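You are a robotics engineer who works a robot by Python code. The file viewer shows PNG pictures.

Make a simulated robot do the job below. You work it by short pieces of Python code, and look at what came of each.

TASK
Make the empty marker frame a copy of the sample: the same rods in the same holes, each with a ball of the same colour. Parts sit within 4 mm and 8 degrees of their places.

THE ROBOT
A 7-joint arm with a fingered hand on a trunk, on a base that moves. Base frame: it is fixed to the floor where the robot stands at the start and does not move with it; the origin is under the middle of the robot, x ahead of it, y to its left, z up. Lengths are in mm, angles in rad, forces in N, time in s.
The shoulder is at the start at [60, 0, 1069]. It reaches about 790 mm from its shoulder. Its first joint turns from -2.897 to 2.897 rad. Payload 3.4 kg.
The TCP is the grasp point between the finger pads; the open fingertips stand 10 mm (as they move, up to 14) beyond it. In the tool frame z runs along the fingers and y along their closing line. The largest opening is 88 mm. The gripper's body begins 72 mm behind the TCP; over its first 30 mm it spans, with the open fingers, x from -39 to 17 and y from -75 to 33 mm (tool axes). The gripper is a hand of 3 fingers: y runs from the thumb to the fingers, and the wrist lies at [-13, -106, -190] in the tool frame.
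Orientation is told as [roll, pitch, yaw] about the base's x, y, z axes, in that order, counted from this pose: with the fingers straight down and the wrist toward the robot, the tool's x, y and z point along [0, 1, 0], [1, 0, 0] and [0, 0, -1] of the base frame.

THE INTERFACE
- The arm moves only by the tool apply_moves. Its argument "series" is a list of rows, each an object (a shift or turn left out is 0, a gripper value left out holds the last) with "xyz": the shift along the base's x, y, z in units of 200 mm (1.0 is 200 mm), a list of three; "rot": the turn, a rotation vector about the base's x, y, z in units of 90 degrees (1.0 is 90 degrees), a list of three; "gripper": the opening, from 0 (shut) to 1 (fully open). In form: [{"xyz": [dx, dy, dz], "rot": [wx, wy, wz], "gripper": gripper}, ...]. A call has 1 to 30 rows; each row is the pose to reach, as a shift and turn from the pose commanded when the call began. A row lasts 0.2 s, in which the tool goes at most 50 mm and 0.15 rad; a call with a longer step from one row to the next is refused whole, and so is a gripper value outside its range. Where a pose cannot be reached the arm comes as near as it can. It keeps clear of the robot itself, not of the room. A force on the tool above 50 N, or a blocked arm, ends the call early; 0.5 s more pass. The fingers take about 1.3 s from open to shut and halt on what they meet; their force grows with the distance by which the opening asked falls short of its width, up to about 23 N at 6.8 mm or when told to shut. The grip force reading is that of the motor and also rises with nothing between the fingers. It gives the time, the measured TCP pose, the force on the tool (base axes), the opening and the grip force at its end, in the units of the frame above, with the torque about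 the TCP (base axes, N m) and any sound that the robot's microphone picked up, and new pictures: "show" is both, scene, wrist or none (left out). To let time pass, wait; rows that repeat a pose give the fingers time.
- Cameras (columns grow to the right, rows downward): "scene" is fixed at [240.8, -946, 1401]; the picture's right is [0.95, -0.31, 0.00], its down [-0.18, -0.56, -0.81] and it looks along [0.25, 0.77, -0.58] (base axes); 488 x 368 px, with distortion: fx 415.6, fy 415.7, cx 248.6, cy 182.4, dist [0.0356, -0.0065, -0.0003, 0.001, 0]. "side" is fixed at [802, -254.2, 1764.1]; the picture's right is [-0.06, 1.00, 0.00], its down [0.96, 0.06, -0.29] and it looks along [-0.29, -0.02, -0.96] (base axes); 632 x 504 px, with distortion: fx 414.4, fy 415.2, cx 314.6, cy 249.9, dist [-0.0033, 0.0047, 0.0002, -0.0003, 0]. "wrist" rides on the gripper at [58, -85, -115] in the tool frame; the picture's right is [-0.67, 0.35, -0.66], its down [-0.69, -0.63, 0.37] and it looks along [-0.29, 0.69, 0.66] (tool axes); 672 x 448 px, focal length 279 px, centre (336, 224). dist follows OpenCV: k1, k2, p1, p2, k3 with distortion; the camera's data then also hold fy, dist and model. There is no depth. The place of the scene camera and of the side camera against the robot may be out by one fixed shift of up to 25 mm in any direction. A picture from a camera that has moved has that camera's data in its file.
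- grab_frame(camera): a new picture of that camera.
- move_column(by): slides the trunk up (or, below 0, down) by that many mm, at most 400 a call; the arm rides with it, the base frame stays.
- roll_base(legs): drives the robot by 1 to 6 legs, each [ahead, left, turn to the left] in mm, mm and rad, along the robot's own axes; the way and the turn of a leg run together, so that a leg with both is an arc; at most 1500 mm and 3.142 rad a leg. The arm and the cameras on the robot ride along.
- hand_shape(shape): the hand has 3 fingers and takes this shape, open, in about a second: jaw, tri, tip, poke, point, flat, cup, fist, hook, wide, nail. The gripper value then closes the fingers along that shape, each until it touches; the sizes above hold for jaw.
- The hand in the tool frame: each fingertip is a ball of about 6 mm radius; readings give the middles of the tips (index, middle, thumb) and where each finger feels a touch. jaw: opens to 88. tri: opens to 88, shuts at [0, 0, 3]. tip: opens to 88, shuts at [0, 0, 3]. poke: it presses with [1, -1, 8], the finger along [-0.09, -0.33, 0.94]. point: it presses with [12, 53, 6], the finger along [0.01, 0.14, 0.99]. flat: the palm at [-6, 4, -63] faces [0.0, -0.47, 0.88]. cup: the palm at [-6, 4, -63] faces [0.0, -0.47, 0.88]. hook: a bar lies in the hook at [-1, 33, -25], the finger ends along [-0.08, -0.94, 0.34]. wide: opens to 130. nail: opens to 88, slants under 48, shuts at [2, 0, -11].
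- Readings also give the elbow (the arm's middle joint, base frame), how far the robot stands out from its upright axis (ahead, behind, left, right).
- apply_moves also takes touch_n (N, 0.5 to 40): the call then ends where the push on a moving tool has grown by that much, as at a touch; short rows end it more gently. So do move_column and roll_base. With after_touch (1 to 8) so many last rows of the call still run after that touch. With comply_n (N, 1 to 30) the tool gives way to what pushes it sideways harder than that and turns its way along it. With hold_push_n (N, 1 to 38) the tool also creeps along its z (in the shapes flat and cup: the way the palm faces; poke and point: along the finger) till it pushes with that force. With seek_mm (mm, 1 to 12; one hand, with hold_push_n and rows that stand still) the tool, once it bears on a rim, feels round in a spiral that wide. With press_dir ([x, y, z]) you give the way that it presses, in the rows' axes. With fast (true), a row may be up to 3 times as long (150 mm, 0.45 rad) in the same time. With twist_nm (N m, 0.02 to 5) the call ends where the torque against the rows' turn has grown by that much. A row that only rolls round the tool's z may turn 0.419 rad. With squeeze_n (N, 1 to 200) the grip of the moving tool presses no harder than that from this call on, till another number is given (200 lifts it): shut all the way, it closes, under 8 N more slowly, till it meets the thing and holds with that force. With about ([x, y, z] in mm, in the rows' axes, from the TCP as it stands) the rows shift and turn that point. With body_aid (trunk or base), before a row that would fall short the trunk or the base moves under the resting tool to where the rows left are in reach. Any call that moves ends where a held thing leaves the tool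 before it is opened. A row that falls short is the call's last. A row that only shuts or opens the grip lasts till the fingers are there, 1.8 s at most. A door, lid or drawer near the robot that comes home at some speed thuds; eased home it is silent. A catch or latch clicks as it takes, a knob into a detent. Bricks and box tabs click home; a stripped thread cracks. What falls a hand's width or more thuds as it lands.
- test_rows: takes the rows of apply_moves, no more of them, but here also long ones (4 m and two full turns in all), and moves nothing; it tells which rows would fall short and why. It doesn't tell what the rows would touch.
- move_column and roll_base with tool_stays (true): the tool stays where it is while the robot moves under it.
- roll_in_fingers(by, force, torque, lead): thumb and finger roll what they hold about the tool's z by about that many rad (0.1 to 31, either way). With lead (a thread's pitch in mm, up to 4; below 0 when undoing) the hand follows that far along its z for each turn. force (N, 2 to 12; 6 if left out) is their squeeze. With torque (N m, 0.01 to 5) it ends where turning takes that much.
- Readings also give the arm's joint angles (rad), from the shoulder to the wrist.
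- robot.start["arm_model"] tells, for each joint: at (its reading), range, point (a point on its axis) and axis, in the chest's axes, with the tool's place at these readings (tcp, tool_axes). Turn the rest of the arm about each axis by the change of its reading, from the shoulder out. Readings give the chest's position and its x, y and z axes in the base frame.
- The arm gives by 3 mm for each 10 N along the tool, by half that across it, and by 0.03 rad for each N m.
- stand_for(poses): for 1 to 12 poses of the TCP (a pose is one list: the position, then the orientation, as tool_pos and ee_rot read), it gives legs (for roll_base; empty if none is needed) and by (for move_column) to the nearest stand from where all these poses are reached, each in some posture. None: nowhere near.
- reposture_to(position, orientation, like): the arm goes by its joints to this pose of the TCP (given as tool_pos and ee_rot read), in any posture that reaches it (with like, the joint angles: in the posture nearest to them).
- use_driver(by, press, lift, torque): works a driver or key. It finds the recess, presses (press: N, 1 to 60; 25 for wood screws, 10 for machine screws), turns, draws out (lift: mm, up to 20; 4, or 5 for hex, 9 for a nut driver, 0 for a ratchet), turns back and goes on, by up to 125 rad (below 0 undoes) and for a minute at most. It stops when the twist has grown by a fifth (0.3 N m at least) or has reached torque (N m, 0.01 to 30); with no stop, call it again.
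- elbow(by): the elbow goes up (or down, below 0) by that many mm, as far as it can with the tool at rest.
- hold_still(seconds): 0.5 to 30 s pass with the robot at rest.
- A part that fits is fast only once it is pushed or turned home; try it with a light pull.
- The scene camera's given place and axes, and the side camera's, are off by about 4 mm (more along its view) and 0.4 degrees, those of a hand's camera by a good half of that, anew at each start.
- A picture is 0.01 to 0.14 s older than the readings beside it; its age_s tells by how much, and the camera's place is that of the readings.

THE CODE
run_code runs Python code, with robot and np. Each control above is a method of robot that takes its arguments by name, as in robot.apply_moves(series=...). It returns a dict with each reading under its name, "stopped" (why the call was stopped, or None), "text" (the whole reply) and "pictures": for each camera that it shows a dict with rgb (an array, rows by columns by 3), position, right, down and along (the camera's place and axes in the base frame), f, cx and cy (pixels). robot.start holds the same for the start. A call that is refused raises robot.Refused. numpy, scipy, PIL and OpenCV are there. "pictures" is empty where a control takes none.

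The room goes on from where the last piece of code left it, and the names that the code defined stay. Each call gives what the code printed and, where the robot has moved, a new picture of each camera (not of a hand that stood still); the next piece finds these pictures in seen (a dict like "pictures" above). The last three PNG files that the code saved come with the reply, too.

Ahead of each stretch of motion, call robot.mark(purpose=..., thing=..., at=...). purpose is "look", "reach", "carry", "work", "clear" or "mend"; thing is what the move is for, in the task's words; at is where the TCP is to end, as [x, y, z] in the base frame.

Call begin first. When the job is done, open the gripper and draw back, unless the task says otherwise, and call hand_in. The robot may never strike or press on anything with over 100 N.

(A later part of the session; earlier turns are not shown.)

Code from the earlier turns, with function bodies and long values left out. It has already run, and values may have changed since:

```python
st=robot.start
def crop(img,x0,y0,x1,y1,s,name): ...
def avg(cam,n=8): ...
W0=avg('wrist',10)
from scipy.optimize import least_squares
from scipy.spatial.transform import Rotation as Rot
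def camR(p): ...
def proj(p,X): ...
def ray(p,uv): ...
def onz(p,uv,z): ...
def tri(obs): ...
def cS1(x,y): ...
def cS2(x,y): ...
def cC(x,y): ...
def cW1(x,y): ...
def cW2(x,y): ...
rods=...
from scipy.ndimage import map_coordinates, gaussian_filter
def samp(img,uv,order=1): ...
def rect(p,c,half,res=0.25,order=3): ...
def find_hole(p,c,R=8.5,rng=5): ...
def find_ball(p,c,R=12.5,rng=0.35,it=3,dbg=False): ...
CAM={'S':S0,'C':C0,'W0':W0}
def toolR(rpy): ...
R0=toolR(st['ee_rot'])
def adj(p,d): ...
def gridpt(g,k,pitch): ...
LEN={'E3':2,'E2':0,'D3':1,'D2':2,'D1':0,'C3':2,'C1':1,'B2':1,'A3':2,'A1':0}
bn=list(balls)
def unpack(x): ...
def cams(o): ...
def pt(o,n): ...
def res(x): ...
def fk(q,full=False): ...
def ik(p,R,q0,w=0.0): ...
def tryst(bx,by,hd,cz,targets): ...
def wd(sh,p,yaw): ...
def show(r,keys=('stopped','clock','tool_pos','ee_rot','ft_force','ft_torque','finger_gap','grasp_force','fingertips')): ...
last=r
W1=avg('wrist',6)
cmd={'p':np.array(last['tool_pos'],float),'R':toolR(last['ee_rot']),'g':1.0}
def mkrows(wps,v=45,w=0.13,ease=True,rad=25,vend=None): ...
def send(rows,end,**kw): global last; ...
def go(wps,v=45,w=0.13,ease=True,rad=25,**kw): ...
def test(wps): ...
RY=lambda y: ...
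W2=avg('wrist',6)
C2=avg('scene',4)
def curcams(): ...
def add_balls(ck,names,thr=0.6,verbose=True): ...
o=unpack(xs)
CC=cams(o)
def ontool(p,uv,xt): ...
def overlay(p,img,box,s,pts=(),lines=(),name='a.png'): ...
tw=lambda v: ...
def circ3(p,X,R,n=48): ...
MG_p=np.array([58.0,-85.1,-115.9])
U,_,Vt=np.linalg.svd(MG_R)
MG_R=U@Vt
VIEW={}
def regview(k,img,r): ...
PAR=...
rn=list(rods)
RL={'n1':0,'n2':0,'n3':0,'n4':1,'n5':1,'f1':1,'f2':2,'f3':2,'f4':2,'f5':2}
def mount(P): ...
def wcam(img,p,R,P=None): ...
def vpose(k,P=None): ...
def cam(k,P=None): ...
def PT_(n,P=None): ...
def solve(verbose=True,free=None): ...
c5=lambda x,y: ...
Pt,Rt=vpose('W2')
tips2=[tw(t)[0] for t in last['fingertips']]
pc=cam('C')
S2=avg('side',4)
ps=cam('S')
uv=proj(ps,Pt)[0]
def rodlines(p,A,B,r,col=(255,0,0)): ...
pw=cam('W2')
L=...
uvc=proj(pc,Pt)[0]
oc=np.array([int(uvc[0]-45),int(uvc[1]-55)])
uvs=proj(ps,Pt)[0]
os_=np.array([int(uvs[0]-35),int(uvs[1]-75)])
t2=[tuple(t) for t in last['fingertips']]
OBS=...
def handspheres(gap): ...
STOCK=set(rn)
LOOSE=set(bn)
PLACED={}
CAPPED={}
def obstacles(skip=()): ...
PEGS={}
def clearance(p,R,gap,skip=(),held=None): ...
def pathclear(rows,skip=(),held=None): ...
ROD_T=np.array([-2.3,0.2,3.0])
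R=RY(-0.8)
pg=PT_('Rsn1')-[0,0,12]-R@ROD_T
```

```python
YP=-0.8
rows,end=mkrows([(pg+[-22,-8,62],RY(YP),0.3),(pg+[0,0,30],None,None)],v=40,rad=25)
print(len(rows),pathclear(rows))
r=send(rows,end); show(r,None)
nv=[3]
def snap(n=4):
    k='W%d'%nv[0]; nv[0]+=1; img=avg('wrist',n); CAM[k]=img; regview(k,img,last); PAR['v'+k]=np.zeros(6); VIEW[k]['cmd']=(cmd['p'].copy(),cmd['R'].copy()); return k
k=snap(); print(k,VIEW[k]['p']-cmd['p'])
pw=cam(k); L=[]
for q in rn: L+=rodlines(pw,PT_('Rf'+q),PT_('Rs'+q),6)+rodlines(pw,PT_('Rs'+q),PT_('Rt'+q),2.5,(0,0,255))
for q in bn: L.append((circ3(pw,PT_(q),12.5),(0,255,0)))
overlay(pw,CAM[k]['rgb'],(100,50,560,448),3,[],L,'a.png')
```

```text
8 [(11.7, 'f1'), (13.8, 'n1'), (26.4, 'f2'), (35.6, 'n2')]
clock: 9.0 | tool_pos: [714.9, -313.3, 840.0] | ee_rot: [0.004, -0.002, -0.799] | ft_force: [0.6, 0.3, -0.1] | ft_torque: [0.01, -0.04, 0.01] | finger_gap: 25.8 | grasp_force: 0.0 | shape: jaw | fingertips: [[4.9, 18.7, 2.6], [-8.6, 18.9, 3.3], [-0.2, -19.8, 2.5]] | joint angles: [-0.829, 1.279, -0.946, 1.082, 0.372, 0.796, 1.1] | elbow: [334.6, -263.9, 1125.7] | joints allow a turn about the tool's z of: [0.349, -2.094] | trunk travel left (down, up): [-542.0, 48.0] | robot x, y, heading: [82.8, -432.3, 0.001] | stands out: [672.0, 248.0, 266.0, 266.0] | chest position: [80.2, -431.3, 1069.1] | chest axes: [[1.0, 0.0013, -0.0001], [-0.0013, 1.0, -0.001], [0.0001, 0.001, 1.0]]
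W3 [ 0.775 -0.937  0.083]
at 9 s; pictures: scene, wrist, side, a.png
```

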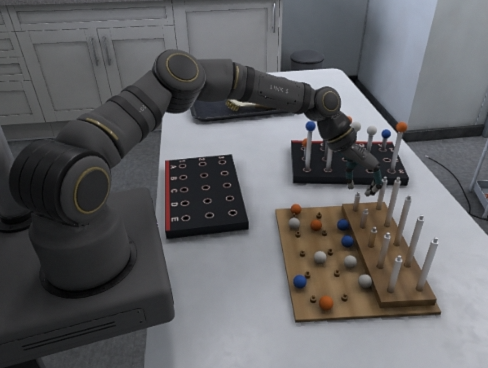

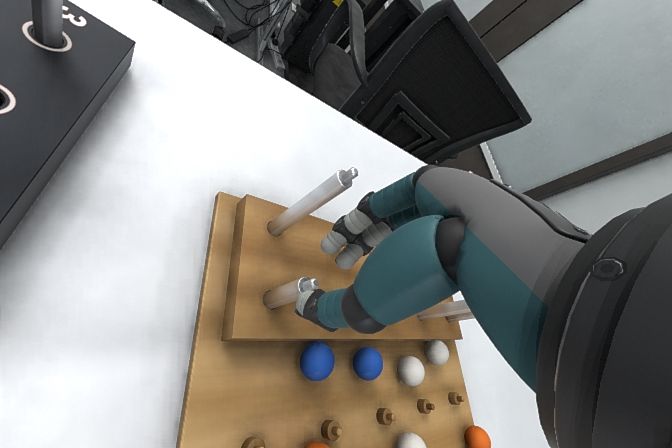

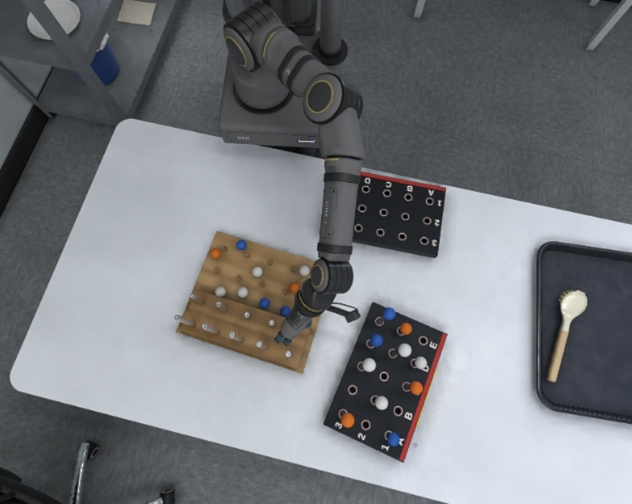

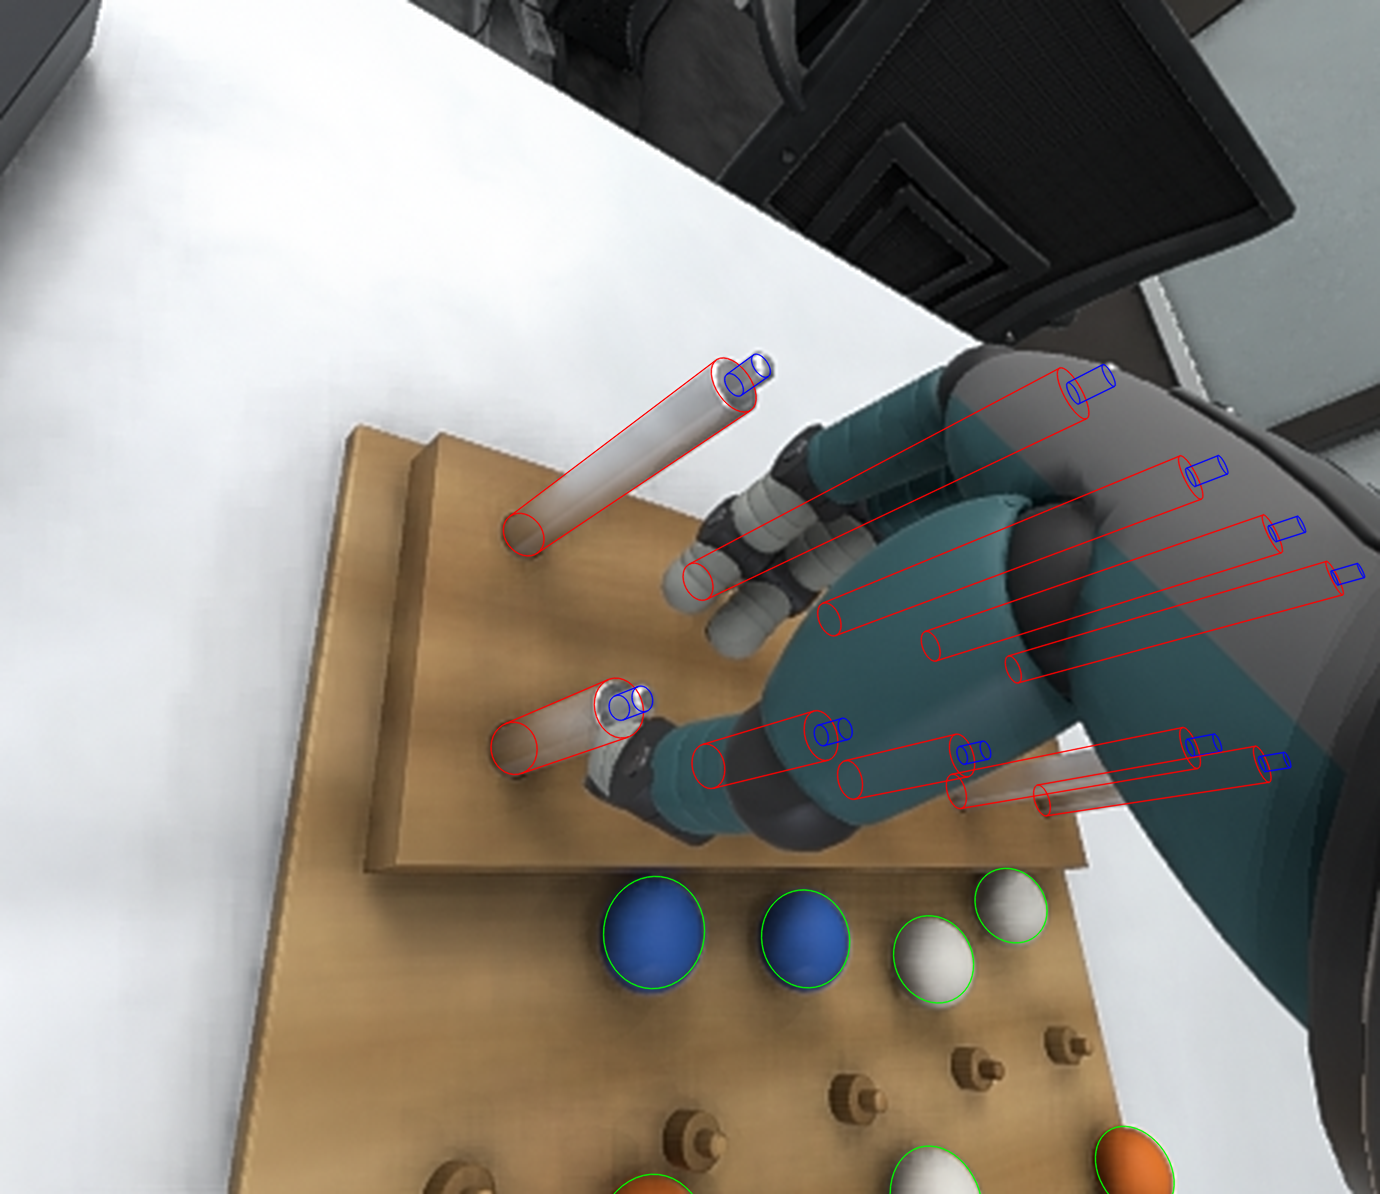

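```python
def rod_edges(p,A,B,r=6,w=3.0,n=24,mask=None):
    """returns rows (t, side, offset px along +normal, strength, u, v) ; and normal"""
    L=rodlines(p,A,B,r); a,b=proj(p,[A,B]); d=(b-a)/np.linalg.norm(b-a); nr=np.array([-d[1],d[0]])
    ts=np.linspace(0,1,n); off=np.arange(-w,w+1e-6,0.125); out=[]
    for si in (0,1):
        E=L[si][0]; uv=proj(p,E[0]+ts[:,None]*(E[1]-E[0]))
        side=np.sign((uv[n//2]-proj(p,np.array(A)+0.5*(np.array(B)-A))[0])@nr)
        v=np.mean([samp(p['rgb'],uv[:,None,:]+off[None,:,None]*nr+k*d,3) for k in(-1,-0.5,0,0.5,1)],0)
        g=gaussian_filter(np.linalg.norm(np.gradient(v,axis=1),axis=-1),(0,1.5))*8
        for i in range(n):
            j=g[i].argmax()
            if 0<j<len(off)-1 and 1<uv[i,0]<p['rgb'].shape[1]-1 and 1<uv[i,1]<p['rgb'].shape[0]-1: out.append((ts[i],side,off[j],g[i,j],*(uv[i]+off[j]*nr)))
    return np.array(out),nr
def fit_rod(p,A,B,r=6,w=3.0,n=24):
    e,nr=rod_edges(p,A,B,r,w,n); wt=np.sqrt(np.minimum(e[:,3]/15,1))
    best=None
    for x0 in ([0,0,0],[np.median(e[:,2])]*2+[0]):
        f=least_squares(lambda q:np.r_[wt*(q[0]+(q[1]-q[0])*e[:,0]+q[2]*e[:,1]-e[:,2]),q[2]*0.7],x0,loss='cauchy',f_scale=0.25)
        if best is None or f.cost<best.cost: best=f
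    f=best; ok=np.abs(f.fun[:-1]/wt)<0.45
    return f.x,nr,[int((ok&(e[:,1]==s)).sum()) for s in(1,-1)],e[ok]
def add_balls(ck,names,thr=0.7,verbose=True):
    p=cam(ck)
    for n in names:
        X=PT_(n); uv=proj(p,X)[0]
        if not(18<uv[0]<654 and 18<uv[1]<430) or (X-p['position'])@p['along']<0: continue
        u,a,inl=find_ball(p,X,rng=0.25,it=3)
        Rr=np.sin(a)*np.linalg.norm(X-p['position']); ok=inl>thr and abs(Rr-12.6)<0.6 and np.abs(u-uv).max()<4
        if verbose: print(ck,n,np.round(u-uv,2),'R',round(Rr,2),round(inl,2),ok,end=' | ')
        if ok: OBS.append((ck,n,u,0.2))
    if verbose: print()
LOBS=[]
def add_rod(ck,q,lo=4,hi=4):
    p=cam(ck); A=PT_('Rf'+q)+[0,0,lo]; B=PT_('Rs'+q)-[0,0,hi]
    x,nr,cnt,_=fit_rod(p,A,B); print(ck,q,x,cnt)
    if min(cnt)>=8:
        for nme,dz,dd in (('Rf'+q,lo,x[0]),('Rs'+q,-hi,x[1])):
            LOBS.append((ck,nme,dz,nr,nr@proj(p,PT_(nme)+[0,0,dz])[0]+dd,0.35))
def solve(verbose=True,free=None):
    keys=list(PAR) if free is None else free; sz=[len(PAR[k]) for k in keys]; ix=np.r_[0,np.cumsum(sz)]
    only=None
    if free is not None and all(k[0]=='v' for k in free): only=[k[1:] for k in free]
    def un(x):
        P=dict(PAR); P.update({k:x[ix[i]:ix[i+1]] for i,k in enumerate(keys)}); return P
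    by={}
    for ck,n,uv,s in OBS:
        if only is None or ck in only: by.setdefault(ck,[]).append((n,uv,s))
    lo=[l for l in LOBS if only is None or l[0] in only]
    def rs(x):
        P=un(x); r=[]; cache={}; cc={}
        def gp(n):
            if n not in cache: cache[n]=PT_(n,P)
            return cache[n]
        def gc(k):
            if k not in cc: cc[k]=cam(k,P)
            return cc[k]
        for ck,l in by.items():
            r.append(((proj(gc(ck),[gp(n) for n,_,_ in l])-[u for _,u,_ in l])/np.array([s for _,_,s in l])[:,None]).ravel())
        r.append(np.array([(nr@proj(gc(ck),gp(n)+[0,0,dz])[0]-c)/s for ck,n,dz,nr,c,s in lo]))
        r.append(P['sh']/12)
        for k in 'SC': r.append(P[k]/[2.5,2.5,5,0.005,0.005,0.005])
        r.append(P['M']/[1.5,1.5,2.5,0.003,0.003,0.003])
        for k in VIEW:
            if only is None or k in only: r.append(P['v'+k]/([2,2,0.7,0.0015,0.0015,0.003] if k=='W0' else [0.7]*3+[0.0015]*3))
        return np.concatenate(r)
    f=least_squares(rs,np.concatenate([PAR[k] for k in keys]),x_scale='jac',loss='soft_l1',f_scale=2,max_nfev=12)
    PAR.update(un(f.x)); sd=un(np.sqrt(np.diag(np.linalg.pinv(f.jac.T@f.jac))))
    if verbose:
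        for k in keys:
            if verbose is True or k in verbose: print(k,PAR[k],'+-',sd[k] if len(PAR[k])<7 else '')
    print('rms',round(float(np.sqrt(np.mean(f.fun**2))),3))
add_balls('W3',['b1','b2','w3','w4'])
for q in ('n1','f1'): add_rod('W3',q)
for q in ('n1','n2','n3','f1','f2','f3','f4'): add_rod('W2',q)
solve(['M','g','rz','r','b','bz','vW2','vW3'])
p3,R3=vpose('W3'); print(p3-cmd['p'],Rot.from_matrix(R3@cmd['R'].T).as_rotvec(), 'rod in tool',R3.T@(PT_('Rsn1')-p3))
```

```text
W3 b1 [-0.84  0.99] R 12.89 0.9 True | W3 b2 [-0.67  0.7 ] R 12.88 1.0 True | W3 w3 [-0.34  1.17] R 12.93 0.88 True | W3 w4 [-0.57  0.45] R 13.0 0.75 True | 
W3 n1 [0.298 0.625 0.035] [17, 19]
W3 f1 [ 0.258  0.442 -0.047] [19, 22]
W2 n1 [0.225 0.001 0.002] [23, 19]
W2 n2 [ 0.236  0.235 -0.111] [22, 21]
W2 n3 [ 0.438  0.468 -0.123] [21, 21]
W2 f1 [ 0.005  0.051 -0.191] [24, 23]
W2 f2 [ 0.157  0.12  -0.189] [24, 24]
W2 f3 [ 0.301  0.254 -0.176] [23, 23]
W2 f4 [ 0.704  0.715 -0.182] [24, 23]
M [-2.222  1.312 -1.223  0.001  0.001 -0.003] +- [0.707 0.636 0.85  0.001 0.001 0.001]
g [ 396.734 -112.223  776.671   -0.148] +- [1.062 1.063 0.974 0.002]
bz [771.055] +- [0.919]
b [ 583.994 -260.443  560.179 -306.087  604.835 -328.232  663.208 -346.062  646.25  -397.666  569.689 -422.13   623.26  -452.727  624.77  -507.245  503.235
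 -469.038  528.817 -531.151] +- 
rz [776.853 818.929 826.589] +- [1.168 0.996 0.961]
r [ 712.73  -313.265  698.244 -371.627  683.564 -430.032  668.902 -486.97   653.915 -545.346  766.205 -326.843  751.739 -385.13   736.318 -443.27   721.68
 -501.534  706.89  -559.526] +- 
vW2 [-0.409  0.381 -0.256  0.     0.001 -0.   ] +- [0.501 0.506 0.51  0.001 0.001 0.001]
vW3 [ 0.194 -0.206  0.155 -0.     0.     0.   ] +- [0.579 0.596 0.561 0.001 0.001 0.001]
rms 0.536
[ 0.969 -1.143  0.238] [ 0.001 -0.004  0.   ] rod in tool [-2.048 -1.714 21.325]
at 9 s; pictures: none, as the robot has not moved
```

```python
off=p3-cmd['p']; R=RY(YP)
pg=PT_('Rsn1')-[0,0,12]-R@ROD_T-off*0.8
r=go([(pg,None,None)],v=16); show(r,None)
k=snap(); add_balls(k,['b1','b2','w3','w4']); add_rod(k,'f1'); add_rod(k,'n1',3,22)
solve(['v'+k],free=['v'+k]); p4,R4=vpose(k); print(p4-cmd['p'],Rot.from_matrix(R4@cmd['R'].T).as_rotvec(), 'rod in tool',R4.T@(PT_('Rsn1')-p4))
pw=cam(k); L=[]
for q in ('n1','f1'): L+=rodlines(pw,PT_('Rf'+q),PT_('Rs'+q),6)+rodlines(pw,PT_('Rs'+q),PT_('Rt'+q),2.5,(0,0,255))
overlay(pw,CAM[k]['rgb'],(240,150,440,350),5,[],L,'a.png')
Cx=avg('scene',3); uv=proj(cam('C'),p4)[0]; crop(Cx['rgb'],int(uv[0])-35,int(uv[1])-45,int(uv[0])+45,int(uv[1])+25,11,'b.png')
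```

```text
clock: 10.1 | tool_pos: [713.7, -312.6, 809.5] | ee_rot: [0.004, -0.004, -0.799] | ft_force: [-0.4, 0.8, 1.0] | ft_torque: [0.03, 0.0, 0.07] | finger_gap: 25.8 | grasp_force: 0.1 | shape: jaw | fingertips: [[4.9, 18.7, 2.6], [-8.6, 18.9, 3.3], [-0.2, -19.8, 2.5]] | joint angles: [-0.815, 1.346, -0.927, 1.054, 0.379, 0.763, 1.136] | elbow: [340.6, -263.5, 1106.3] | joints allow a turn about the tool's z of: [0.349, -2.094] | trunk travel left (down, up): [-542.0, 48.0] | robot x, y, heading: [82.9, -432.3, 0.001] | stands out: [672.0, 248.0, 266.0, 266.0] | chest position: [80.2, -431.3, 1069.2] | chest axes: [[1.0, 0.0012, -0.0001], [-0.0012, 1.0, -0.001], [0.0001, 0.001, 1.0]]
W4 b1 [0.92 0.7 ] R 12.9 0.9 True | W4 b2 [0.81 0.54] R 12.88 1.0 True | W4 w3 [1.01 0.79] R 12.88 0.86 True | W4 w4 [0.77 0.42] R 12.94 0.81 True | 
W4 f1 [ 1.072  1.326 -0.177] [19, 22]
W4 n1 [-0.175  0.061 -1.208] [7, 20]
vW4 [ 0.561  0.362 -0.339  0.001 -0.     0.   ] +- [0.12  0.221 0.296 0.001 0.001 0.001]
rms 0.675
[ 1.433 -1.223  0.22 ] [ 0.    -0.005 -0.   ] rod in tool [-2.522 -0.45  -8.982]
at 10 s; pictures: scene, wrist, side, a.png, b.png
```

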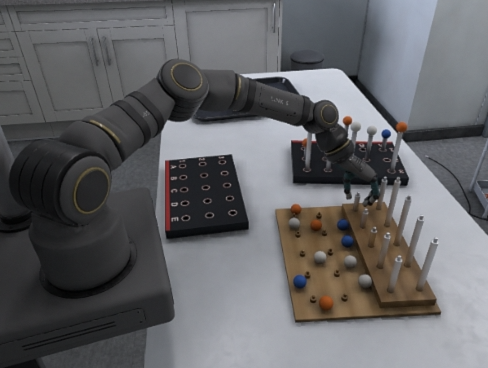

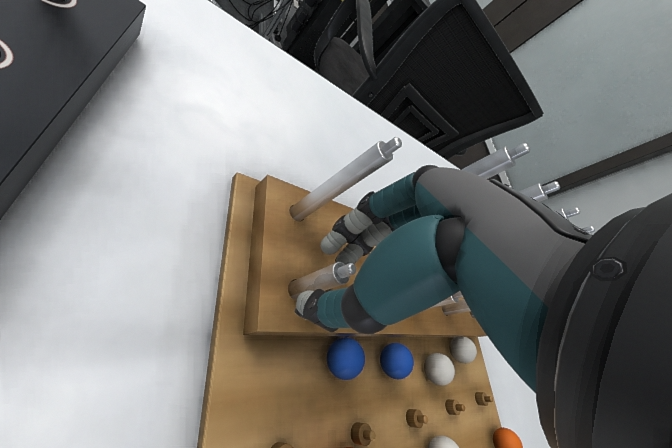

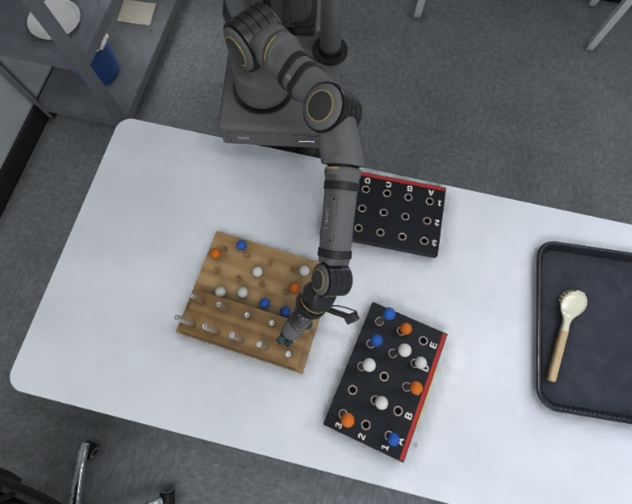

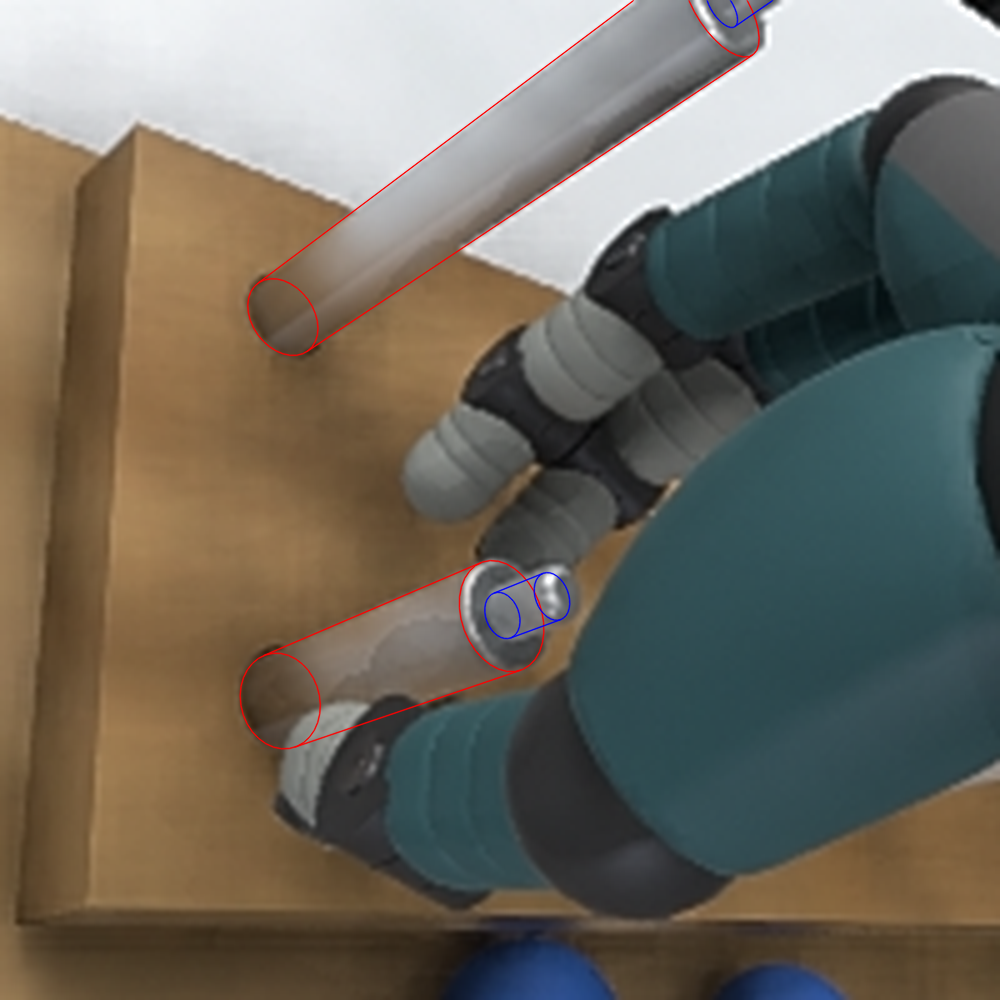

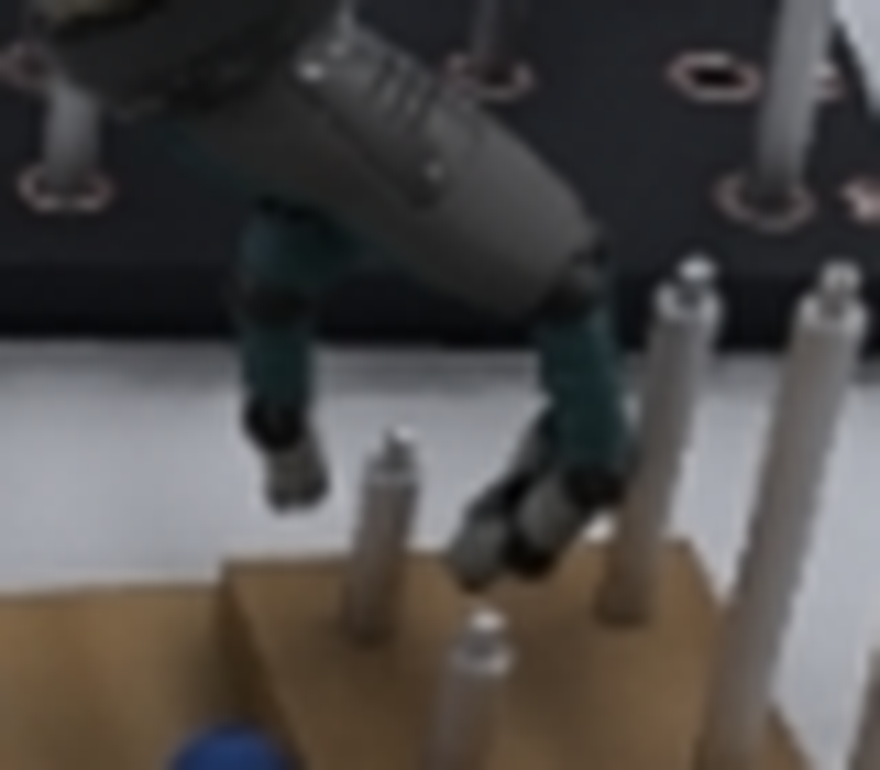

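```python
def grip(g,n=1,**kw):
    return send([{'gripper':float(g)}]*n,(cmd['p'],cmd['R'],g),**kw)
r=grip(0.0); show(r,None)
k=snap(); add_balls(k,['b1','b2','w3','w4']); add_rod(k,'f1')
solve(['v'+k],free=['v'+k]); p4,R4=vpose(k); print(p4-cmd['p'],Rot.from_matrix(R4@cmd['R'].T).as_rotvec(), 'rod in tool',R4.T@(PT_('Rsn1')-p4))
pw=cam(k); L=[]
for q in ('n1','f1'): L+=rodlines(pw,PT_('Rf'+q),PT_('Rs'+q),6)+rodlines(pw,PT_('Rs'+q),PT_('Rt'+q),2.5,(0,0,255))
overlay(pw,CAM[k]['rgb'],(265,215,385,335),8,[],L,'a.png')
Cx=avg('scene',3); uv=proj(cam('C'),p4)[0]; crop(Cx['rgb'],int(uv[0])-35,int(uv[1])-45,int(uv[0])+45,int(uv[1])+25,11,'b.png')
```

```text
clock: 11.6 | tool_pos: [713.7, -312.5, 809.4] | ee_rot: [0.004, -0.004, -0.797] | ft_force: [-0.4, -0.3, -0.6] | mean force: [-0.09, -0.19, 0.25] | ft_torque: [-0.02, 0.02, -0.01] | finger_gap: 3.2 | grasp_force: 16.8 | shape: jaw | fingertips: [[5.1, -0.1, 1.1], [-10.0, 10.9, 3.7], [0.8, -4.4, 0.6]] | touch: [-, [-8.1, 8.3, 3.9], [0.7, -2.2, 1.8]] | joint angles: [-0.817, 1.346, -0.927, 1.056, 0.379, 0.763, 1.136] | elbow: [340.6, -263.5, 1106.3] | joints allow a turn about the tool's z of: [0.349, -2.094] | trunk travel left (down, up): [-542.0, 48.0] | robot x, y, heading: [82.8, -432.3, 0.001] | stands out: [669.0, 248.0, 266.0, 266.0] | chest position: [80.2, -431.3, 1069.1] | chest axes: [[1.0, 0.0012, -0.0001], [-0.0012, 1.0, -0.001], [0.0001, 0.001, 1.0]]
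W5 b1 [0.94 0.62] R 12.88 0.9 True | W5 b2 [0.8  0.35] R 12.88 1.0 True | W5 w3 [0.99 0.56] R 12.89 0.89 True | W5 w4 [0.81 0.26] R 12.94 0.76 True | 
W5 f1 [ 0.885  1.155 -0.142] [19, 23]
vW5 [ 0.487  0.328 -0.382  0.001 -0.    -0.   ] +- [0.12  0.221 0.296 0.001 0.001 0.001]
rms 0.666
[ 1.378 -1.151  0.082] [ 0.    -0.005  0.001] rod in tool [-2.532 -0.362 -9.12 ]
at 12 s; pictures: scene, wrist, side, a.png, b.png
```

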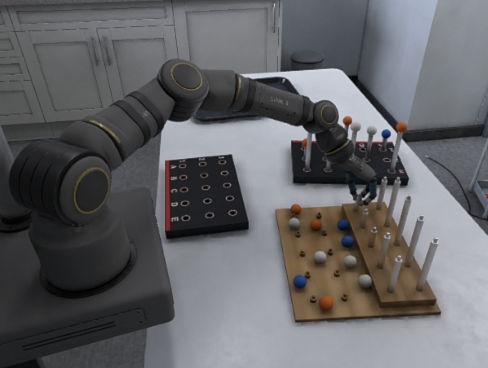

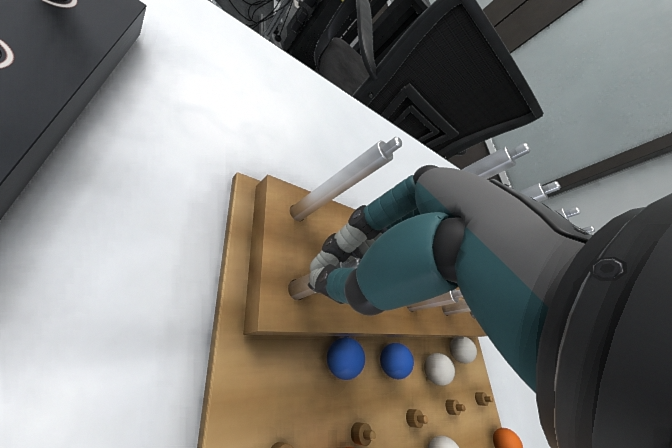

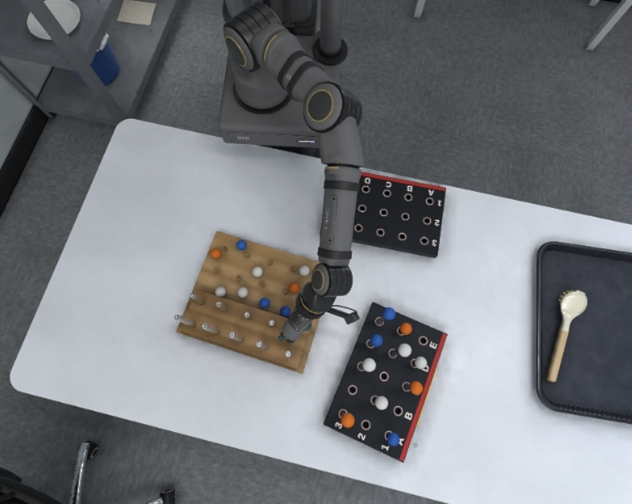

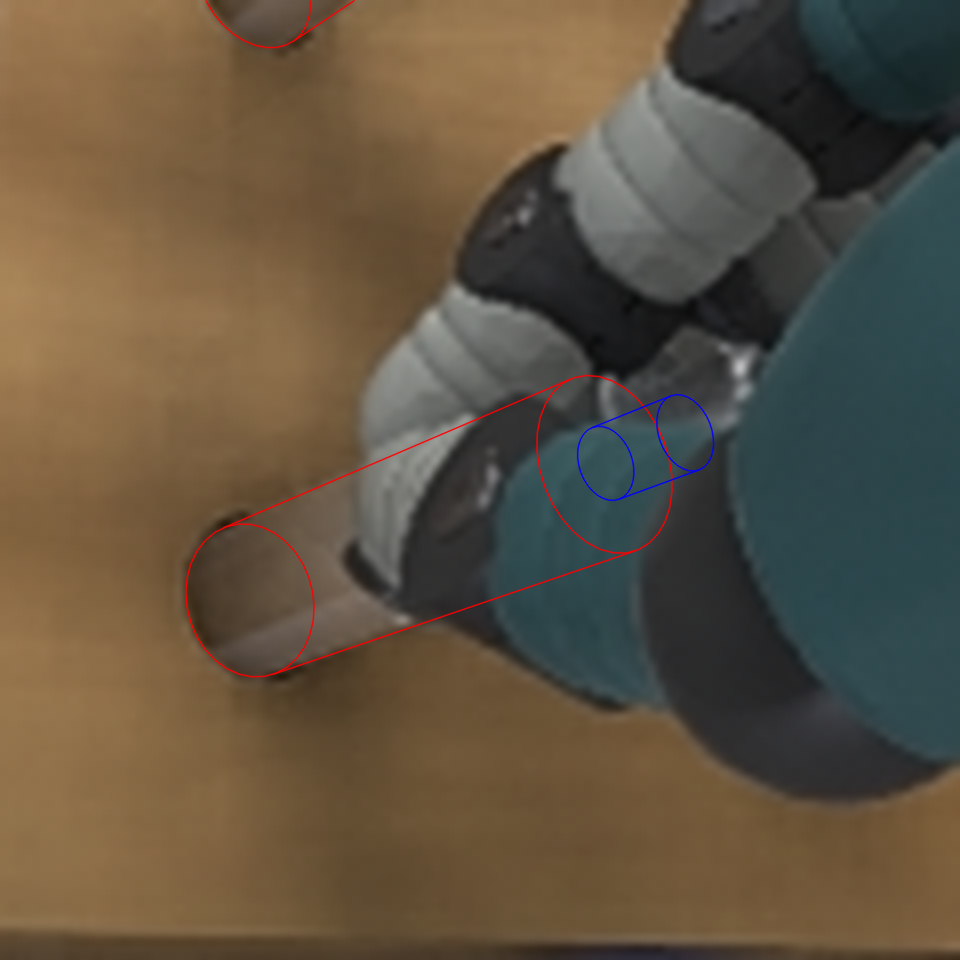

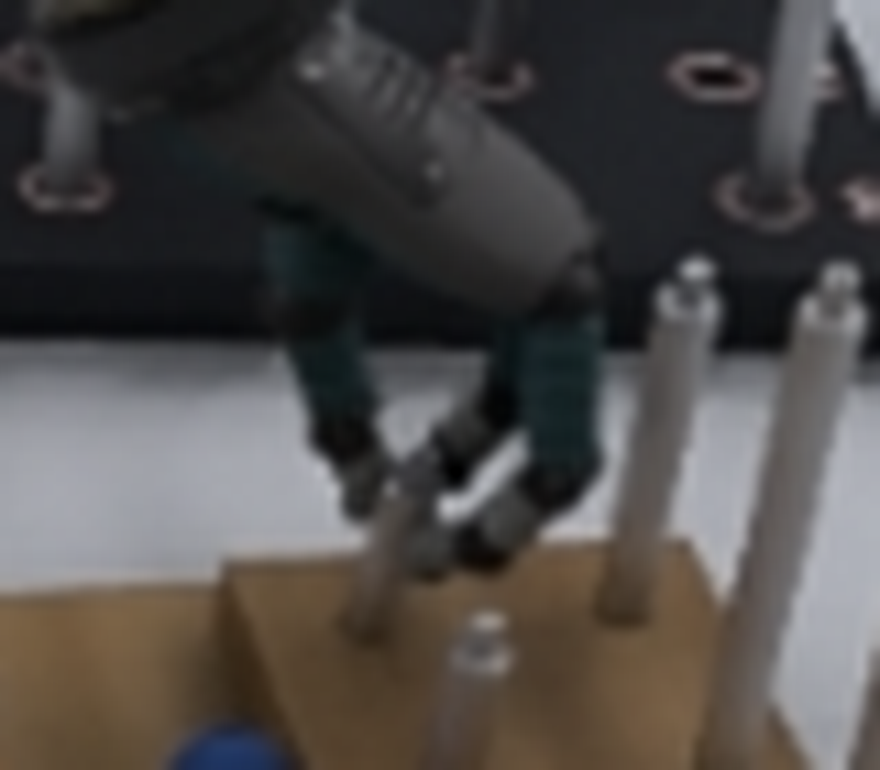

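```python
robot.mark(purpose='mend',thing='short rod',at=[float(v) for v in cmd['p']])
R=RY(YP); pn=cmd['p']+R@np.array([-2.5,-1.0,0])
rows=[{'gripper':0.25},{'xyz':list(map(float,(pn-cmd['p'])/200)),'gripper':0.25}]
r=send(rows,(pn,R,0.25)); show(r,None)
def look_stock(q,balls_,rods_,name='a.png',box=(265,215,385,335),s=8):
    k=snap(); add_balls(k,balls_)
    for z in rods_: add_rod(k,z)
    solve(['v'+k],free=['v'+k]); p4,R4=vpose(k); print(k,'off',p4-cmd['p'],Rot.from_matrix(R4@cmd['R'].T).as_rotvec(), 'rod in tool',R4.T@(PT_('Rs'+q)-p4))
    pw=cam(k); L=rodlines(pw,PT_('Rf'+q),PT_('Rs'+q),6)+rodlines(pw,PT_('Rs'+q),PT_('Rt'+q),2.5,(0,0,255))
    overlay(pw,CAM[k]['rgb'],box,s,[],L,name)
    Cx=avg('scene',3); pc=cam('C'); uv=proj(pc,p4)[0]
    overlay(pc,Cx['rgb'],(uv[0]-30,uv[1]-35,uv[0]+35,uv[1]+25),13,[(p4+R4@np.array(t),(0,255,0)) for t in last['fingertips']],rodlines(pc,PT_('Rf'+q),PT_('Rs'+q),6),'b.png')
    return k
k=look_stock('n1',['b1','b2','w3','w4'],['f1'])
```

```text
clock: 13.3 | tool_pos: [714.1, -311.5, 809.5] | ee_rot: [0.006, -0.004, -0.797] | ft_force: [-0.2, -0.5, 0.2] | ft_torque: [-0.02, 0.0, -0.02] | finger_gap: 23.3 | grasp_force: 0.1 | shape: jaw | fingertips: [[5.3, 16.6, 3.2], [-8.9, 16.7, 3.3], [0.8, -16.8, 2.5]] | joint angles: [-0.826, 1.335, -0.927, 1.079, 0.379, 0.75, 1.133] | elbow: [337.1, -261.0, 1107.7] | joints allow a turn about the tool's z of: [0.349, -2.094] | trunk travel left (down, up): [-542.0, 48.0] | robot x, y, heading: [82.8, -432.3, 0.001] | stands out: [669.0, 248.0, 266.0, 266.0] | chest position: [80.2, -431.3, 1069.2] | chest axes: [[1.0, 0.0012, -0.0001], [-0.0012, 1.0, -0.001], [0.0001, 0.001, 1.0]]
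W6 b1 [-0.48 -0.7 ] R 12.97 0.88 True | W6 b2 [-0.39 -0.69] R 12.94 1.0 True | W6 w3 [-0.08 -0.29] R 12.96 0.9 True | W6 w4 [ 0.03 -0.59] R 12.8 0.79 True | 
W6 f1 [-0.985 -1.181 -0.118] [21, 23]
vW6 [-0.537 -0.396 -0.123  0.001  0.     0.   ] +- [0.121 0.218 0.295 0.001 0.001 0.001]
rms 0.68
W6 off [ 1.362 -0.305  0.485] [ 0.002 -0.007  0.002] rod in tool [-0.595  1.254 -8.706]
at 13 s; pictures: scene, wrist, side, a.png, b.png
```

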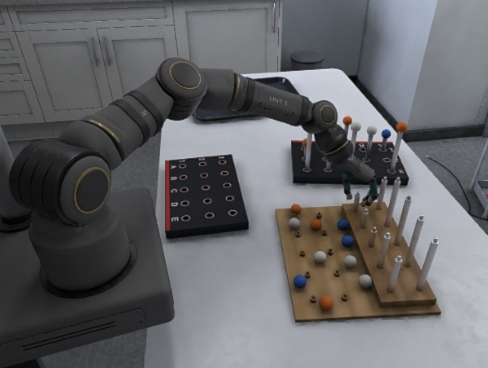

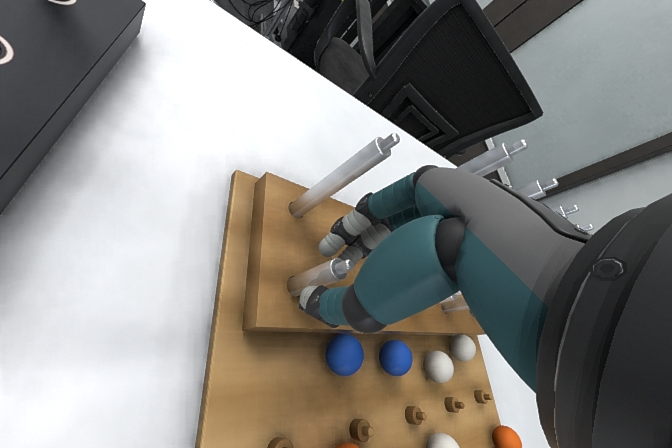

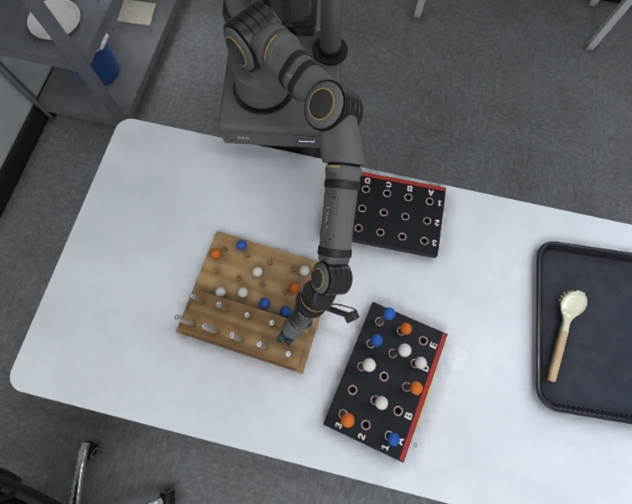

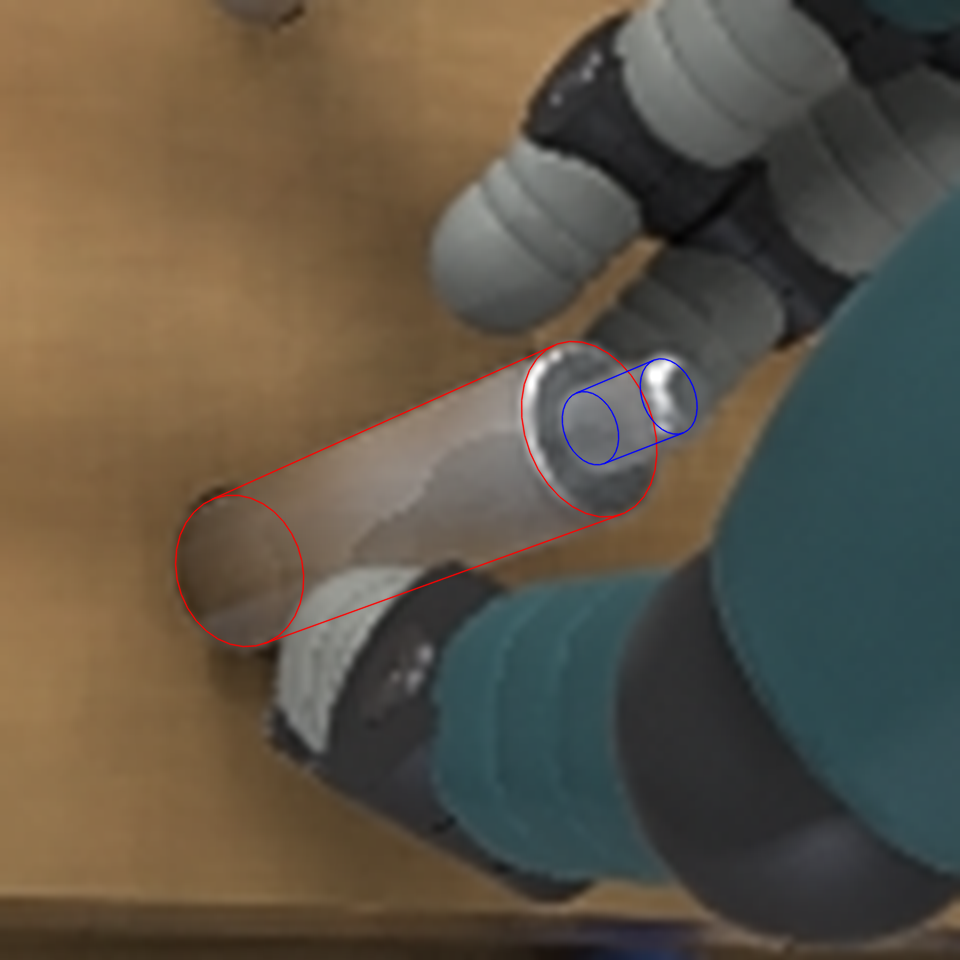

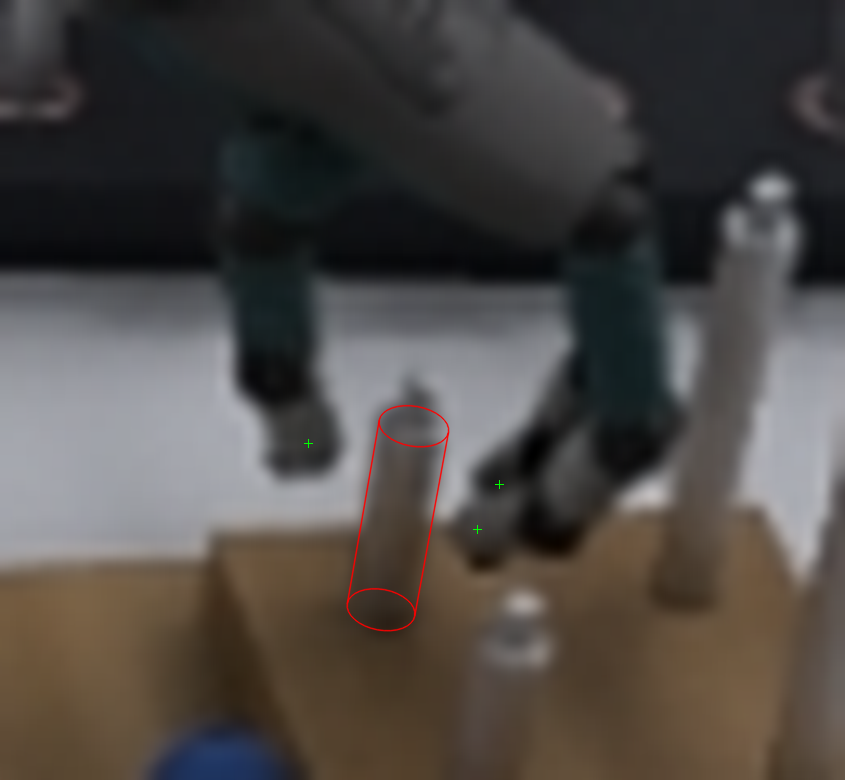

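```python
r=grip(0.0,squeeze_n=7); show(r,None)
k=look_stock('n1',['b1','b2','w3','w4'],['f1'])
```

```text
clock: 14.8 | tool_pos: [714.0, -311.8, 809.4] | ee_rot: [0.004, -0.004, -0.797] | ft_force: [-0.5, 0.1, 1.2] | mean force: [-0.15, 0.01, 0.4] | ft_torque: [-0.01, -0.01, 0.01] | finger_gap: 6.3 | grasp_force: 5.4 | shape: jaw | fingertips: [[5.2, 8.6, 4.5], [-9.7, 6.2, 3.2], [-0.2, -11.1, 2.3]] | touch: [[2.0, 4.5, 4.6], [-6.9, 3.6, 2.7], [-1.3, -5.9, 1.2]] | joint angles: [-0.826, 1.335, -0.927, 1.079, 0.379, 0.75, 1.133] | elbow: [337.1, -261.0, 1107.7] | joints allow a turn about the tool's z of: [0.349, -2.094] | trunk travel left (down, up): [-542.0, 48.0] | robot x, y, heading: [82.9, -432.3, 0.001] | stands out: [666.0, 248.0, 266.0, 266.0] | chest position: [80.2, -431.3, 1069.1] | chest axes: [[1.0, 0.0012, -0.0001], [-0.0012, 1.0, -0.001], [0.0001, 0.001, 1.0]]
W7 b1 [-0.53 -0.61] R 12.93 0.93 True | W7 b2 [-0.36 -0.72] R 12.92 0.99 True | W7 w3 [-0.02 -0.4 ] R 12.88 0.82 True | W7 w4 [-0.25 -0.81] R 13.0 0.71 True | 
W7 f1 [-0.992 -1.309 -0.112] [21, 22]
vW7 [-0.496 -0.451 -0.125  0.    -0.    -0.001] +- [0.122 0.218 0.292 0.001 0.001 0.001]
rms 0.706
W7 off [ 1.279 -0.668  0.422] [ 0.001 -0.006  0.001] rod in tool [-0.294  1.056 -8.767]
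at 15 s; pictures: scene, wrist, side, a.png, b.png
```

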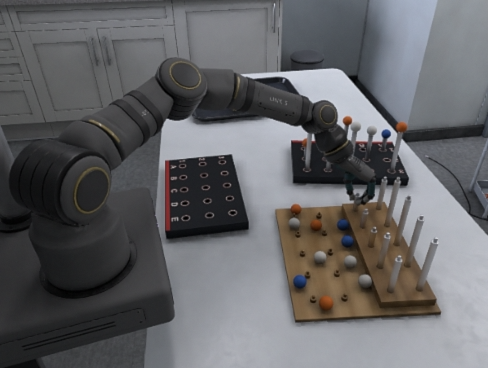

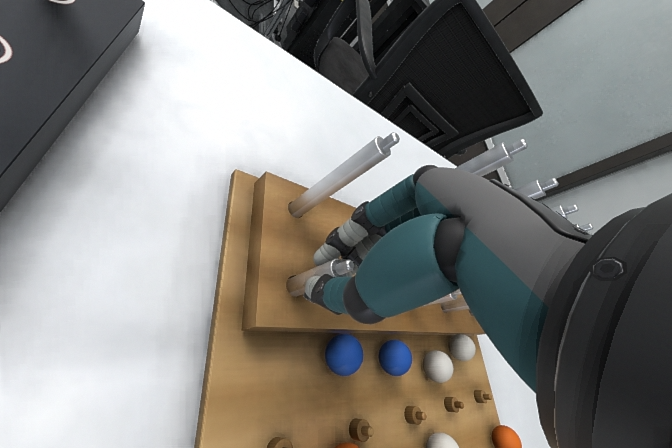

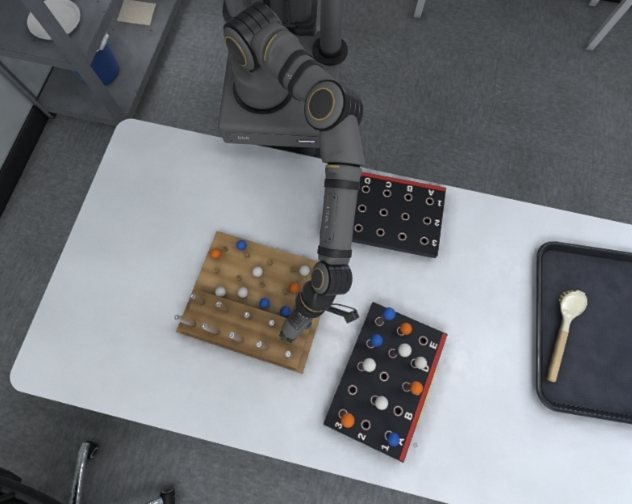

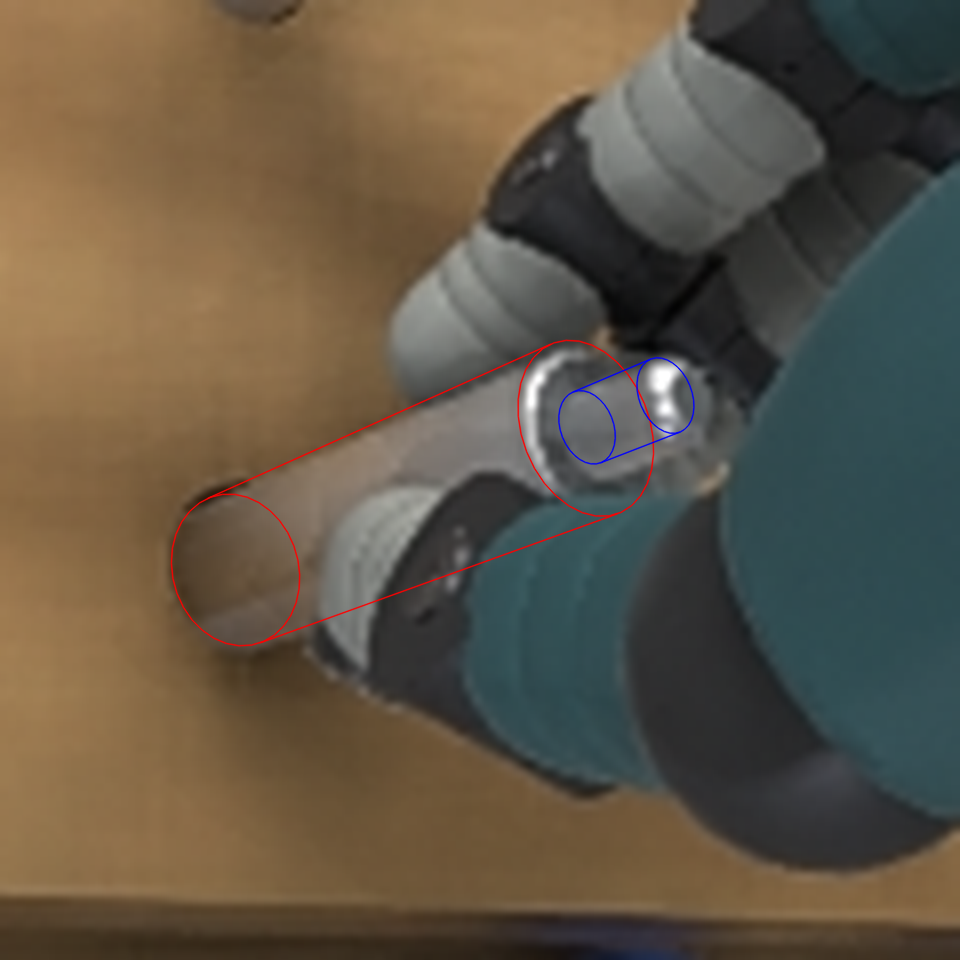

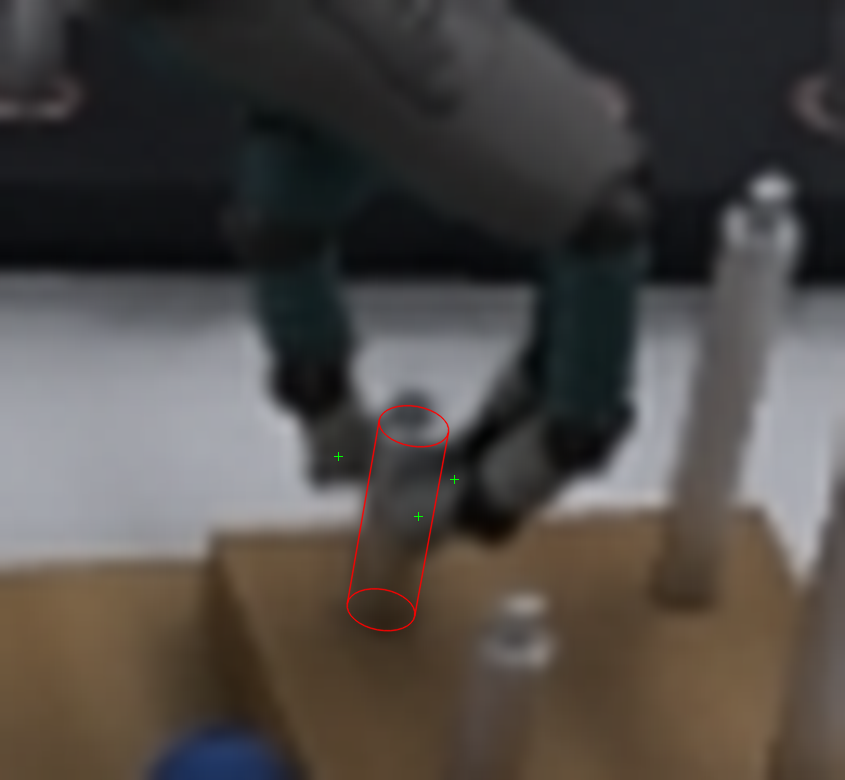

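```python
def circum(T):
    T=np.array(T,float); f=least_squares(lambda c:np.hypot(*(T[:,:2]-c).T)-5.8,[-2,0]); return f.x
print(last['touch'],circum(last['touch']))
Rh=RY(-0.15); hv=PT_('hA1')+[0,0,33+45]-Rh@np.array([-2,0,0])
wps=[(cmd['p']+[0,0,55],None,None),(hv+[20,-18,15],Rh,None),(hv,None,None)]
rows,end=mkrows(wps,v=45,rad=[28,25])
held=np.array([[-2,0,z,6] for z in np.linspace(-10,46,8)])
print(len(rows),pathclear(rows,['n1'],held)); print(np.array([np.array(w['xyz'])*200 for w in rows]))
print(robot.test_rows(series=rows)['text'])
```

```text
[[2.0, 4.5, 4.6], [-6.9, 3.6, 2.7], [-1.3, -5.9, 1.2]] [-2.045  0.097]
14 [(19.6, 'f1'), (27.1, 'n2'), (36.4, 'f2'), (38.5, 'b1')]
[[   0.       0.      19.077]
 [  -8.218    7.487   51.326]
 [ -39.067   35.591   55.581]
 [ -70.404   64.139   56.046]
 [-101.741   92.687   56.512]
 [-133.078  121.236   56.978]
 [-164.415  149.784   57.443]
 [-195.752  178.332   57.909]
 [-227.088  206.881   58.375]
 [-258.425  235.429   58.841]
 [-289.762  263.978   59.306]
 [-321.098  292.52    59.4  ]
 [-343.612  312.906   51.125]
 [-351.869  320.337   44.932]]
every row is in reach
fingertips at the last pose, as now bent (base frame): [[369.0, 12.0, 851.0], [364.0, -3.0, 852.0], [349.0, 10.0, 853.0]]
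at 15 s; pictures: scene, wrist, side
```

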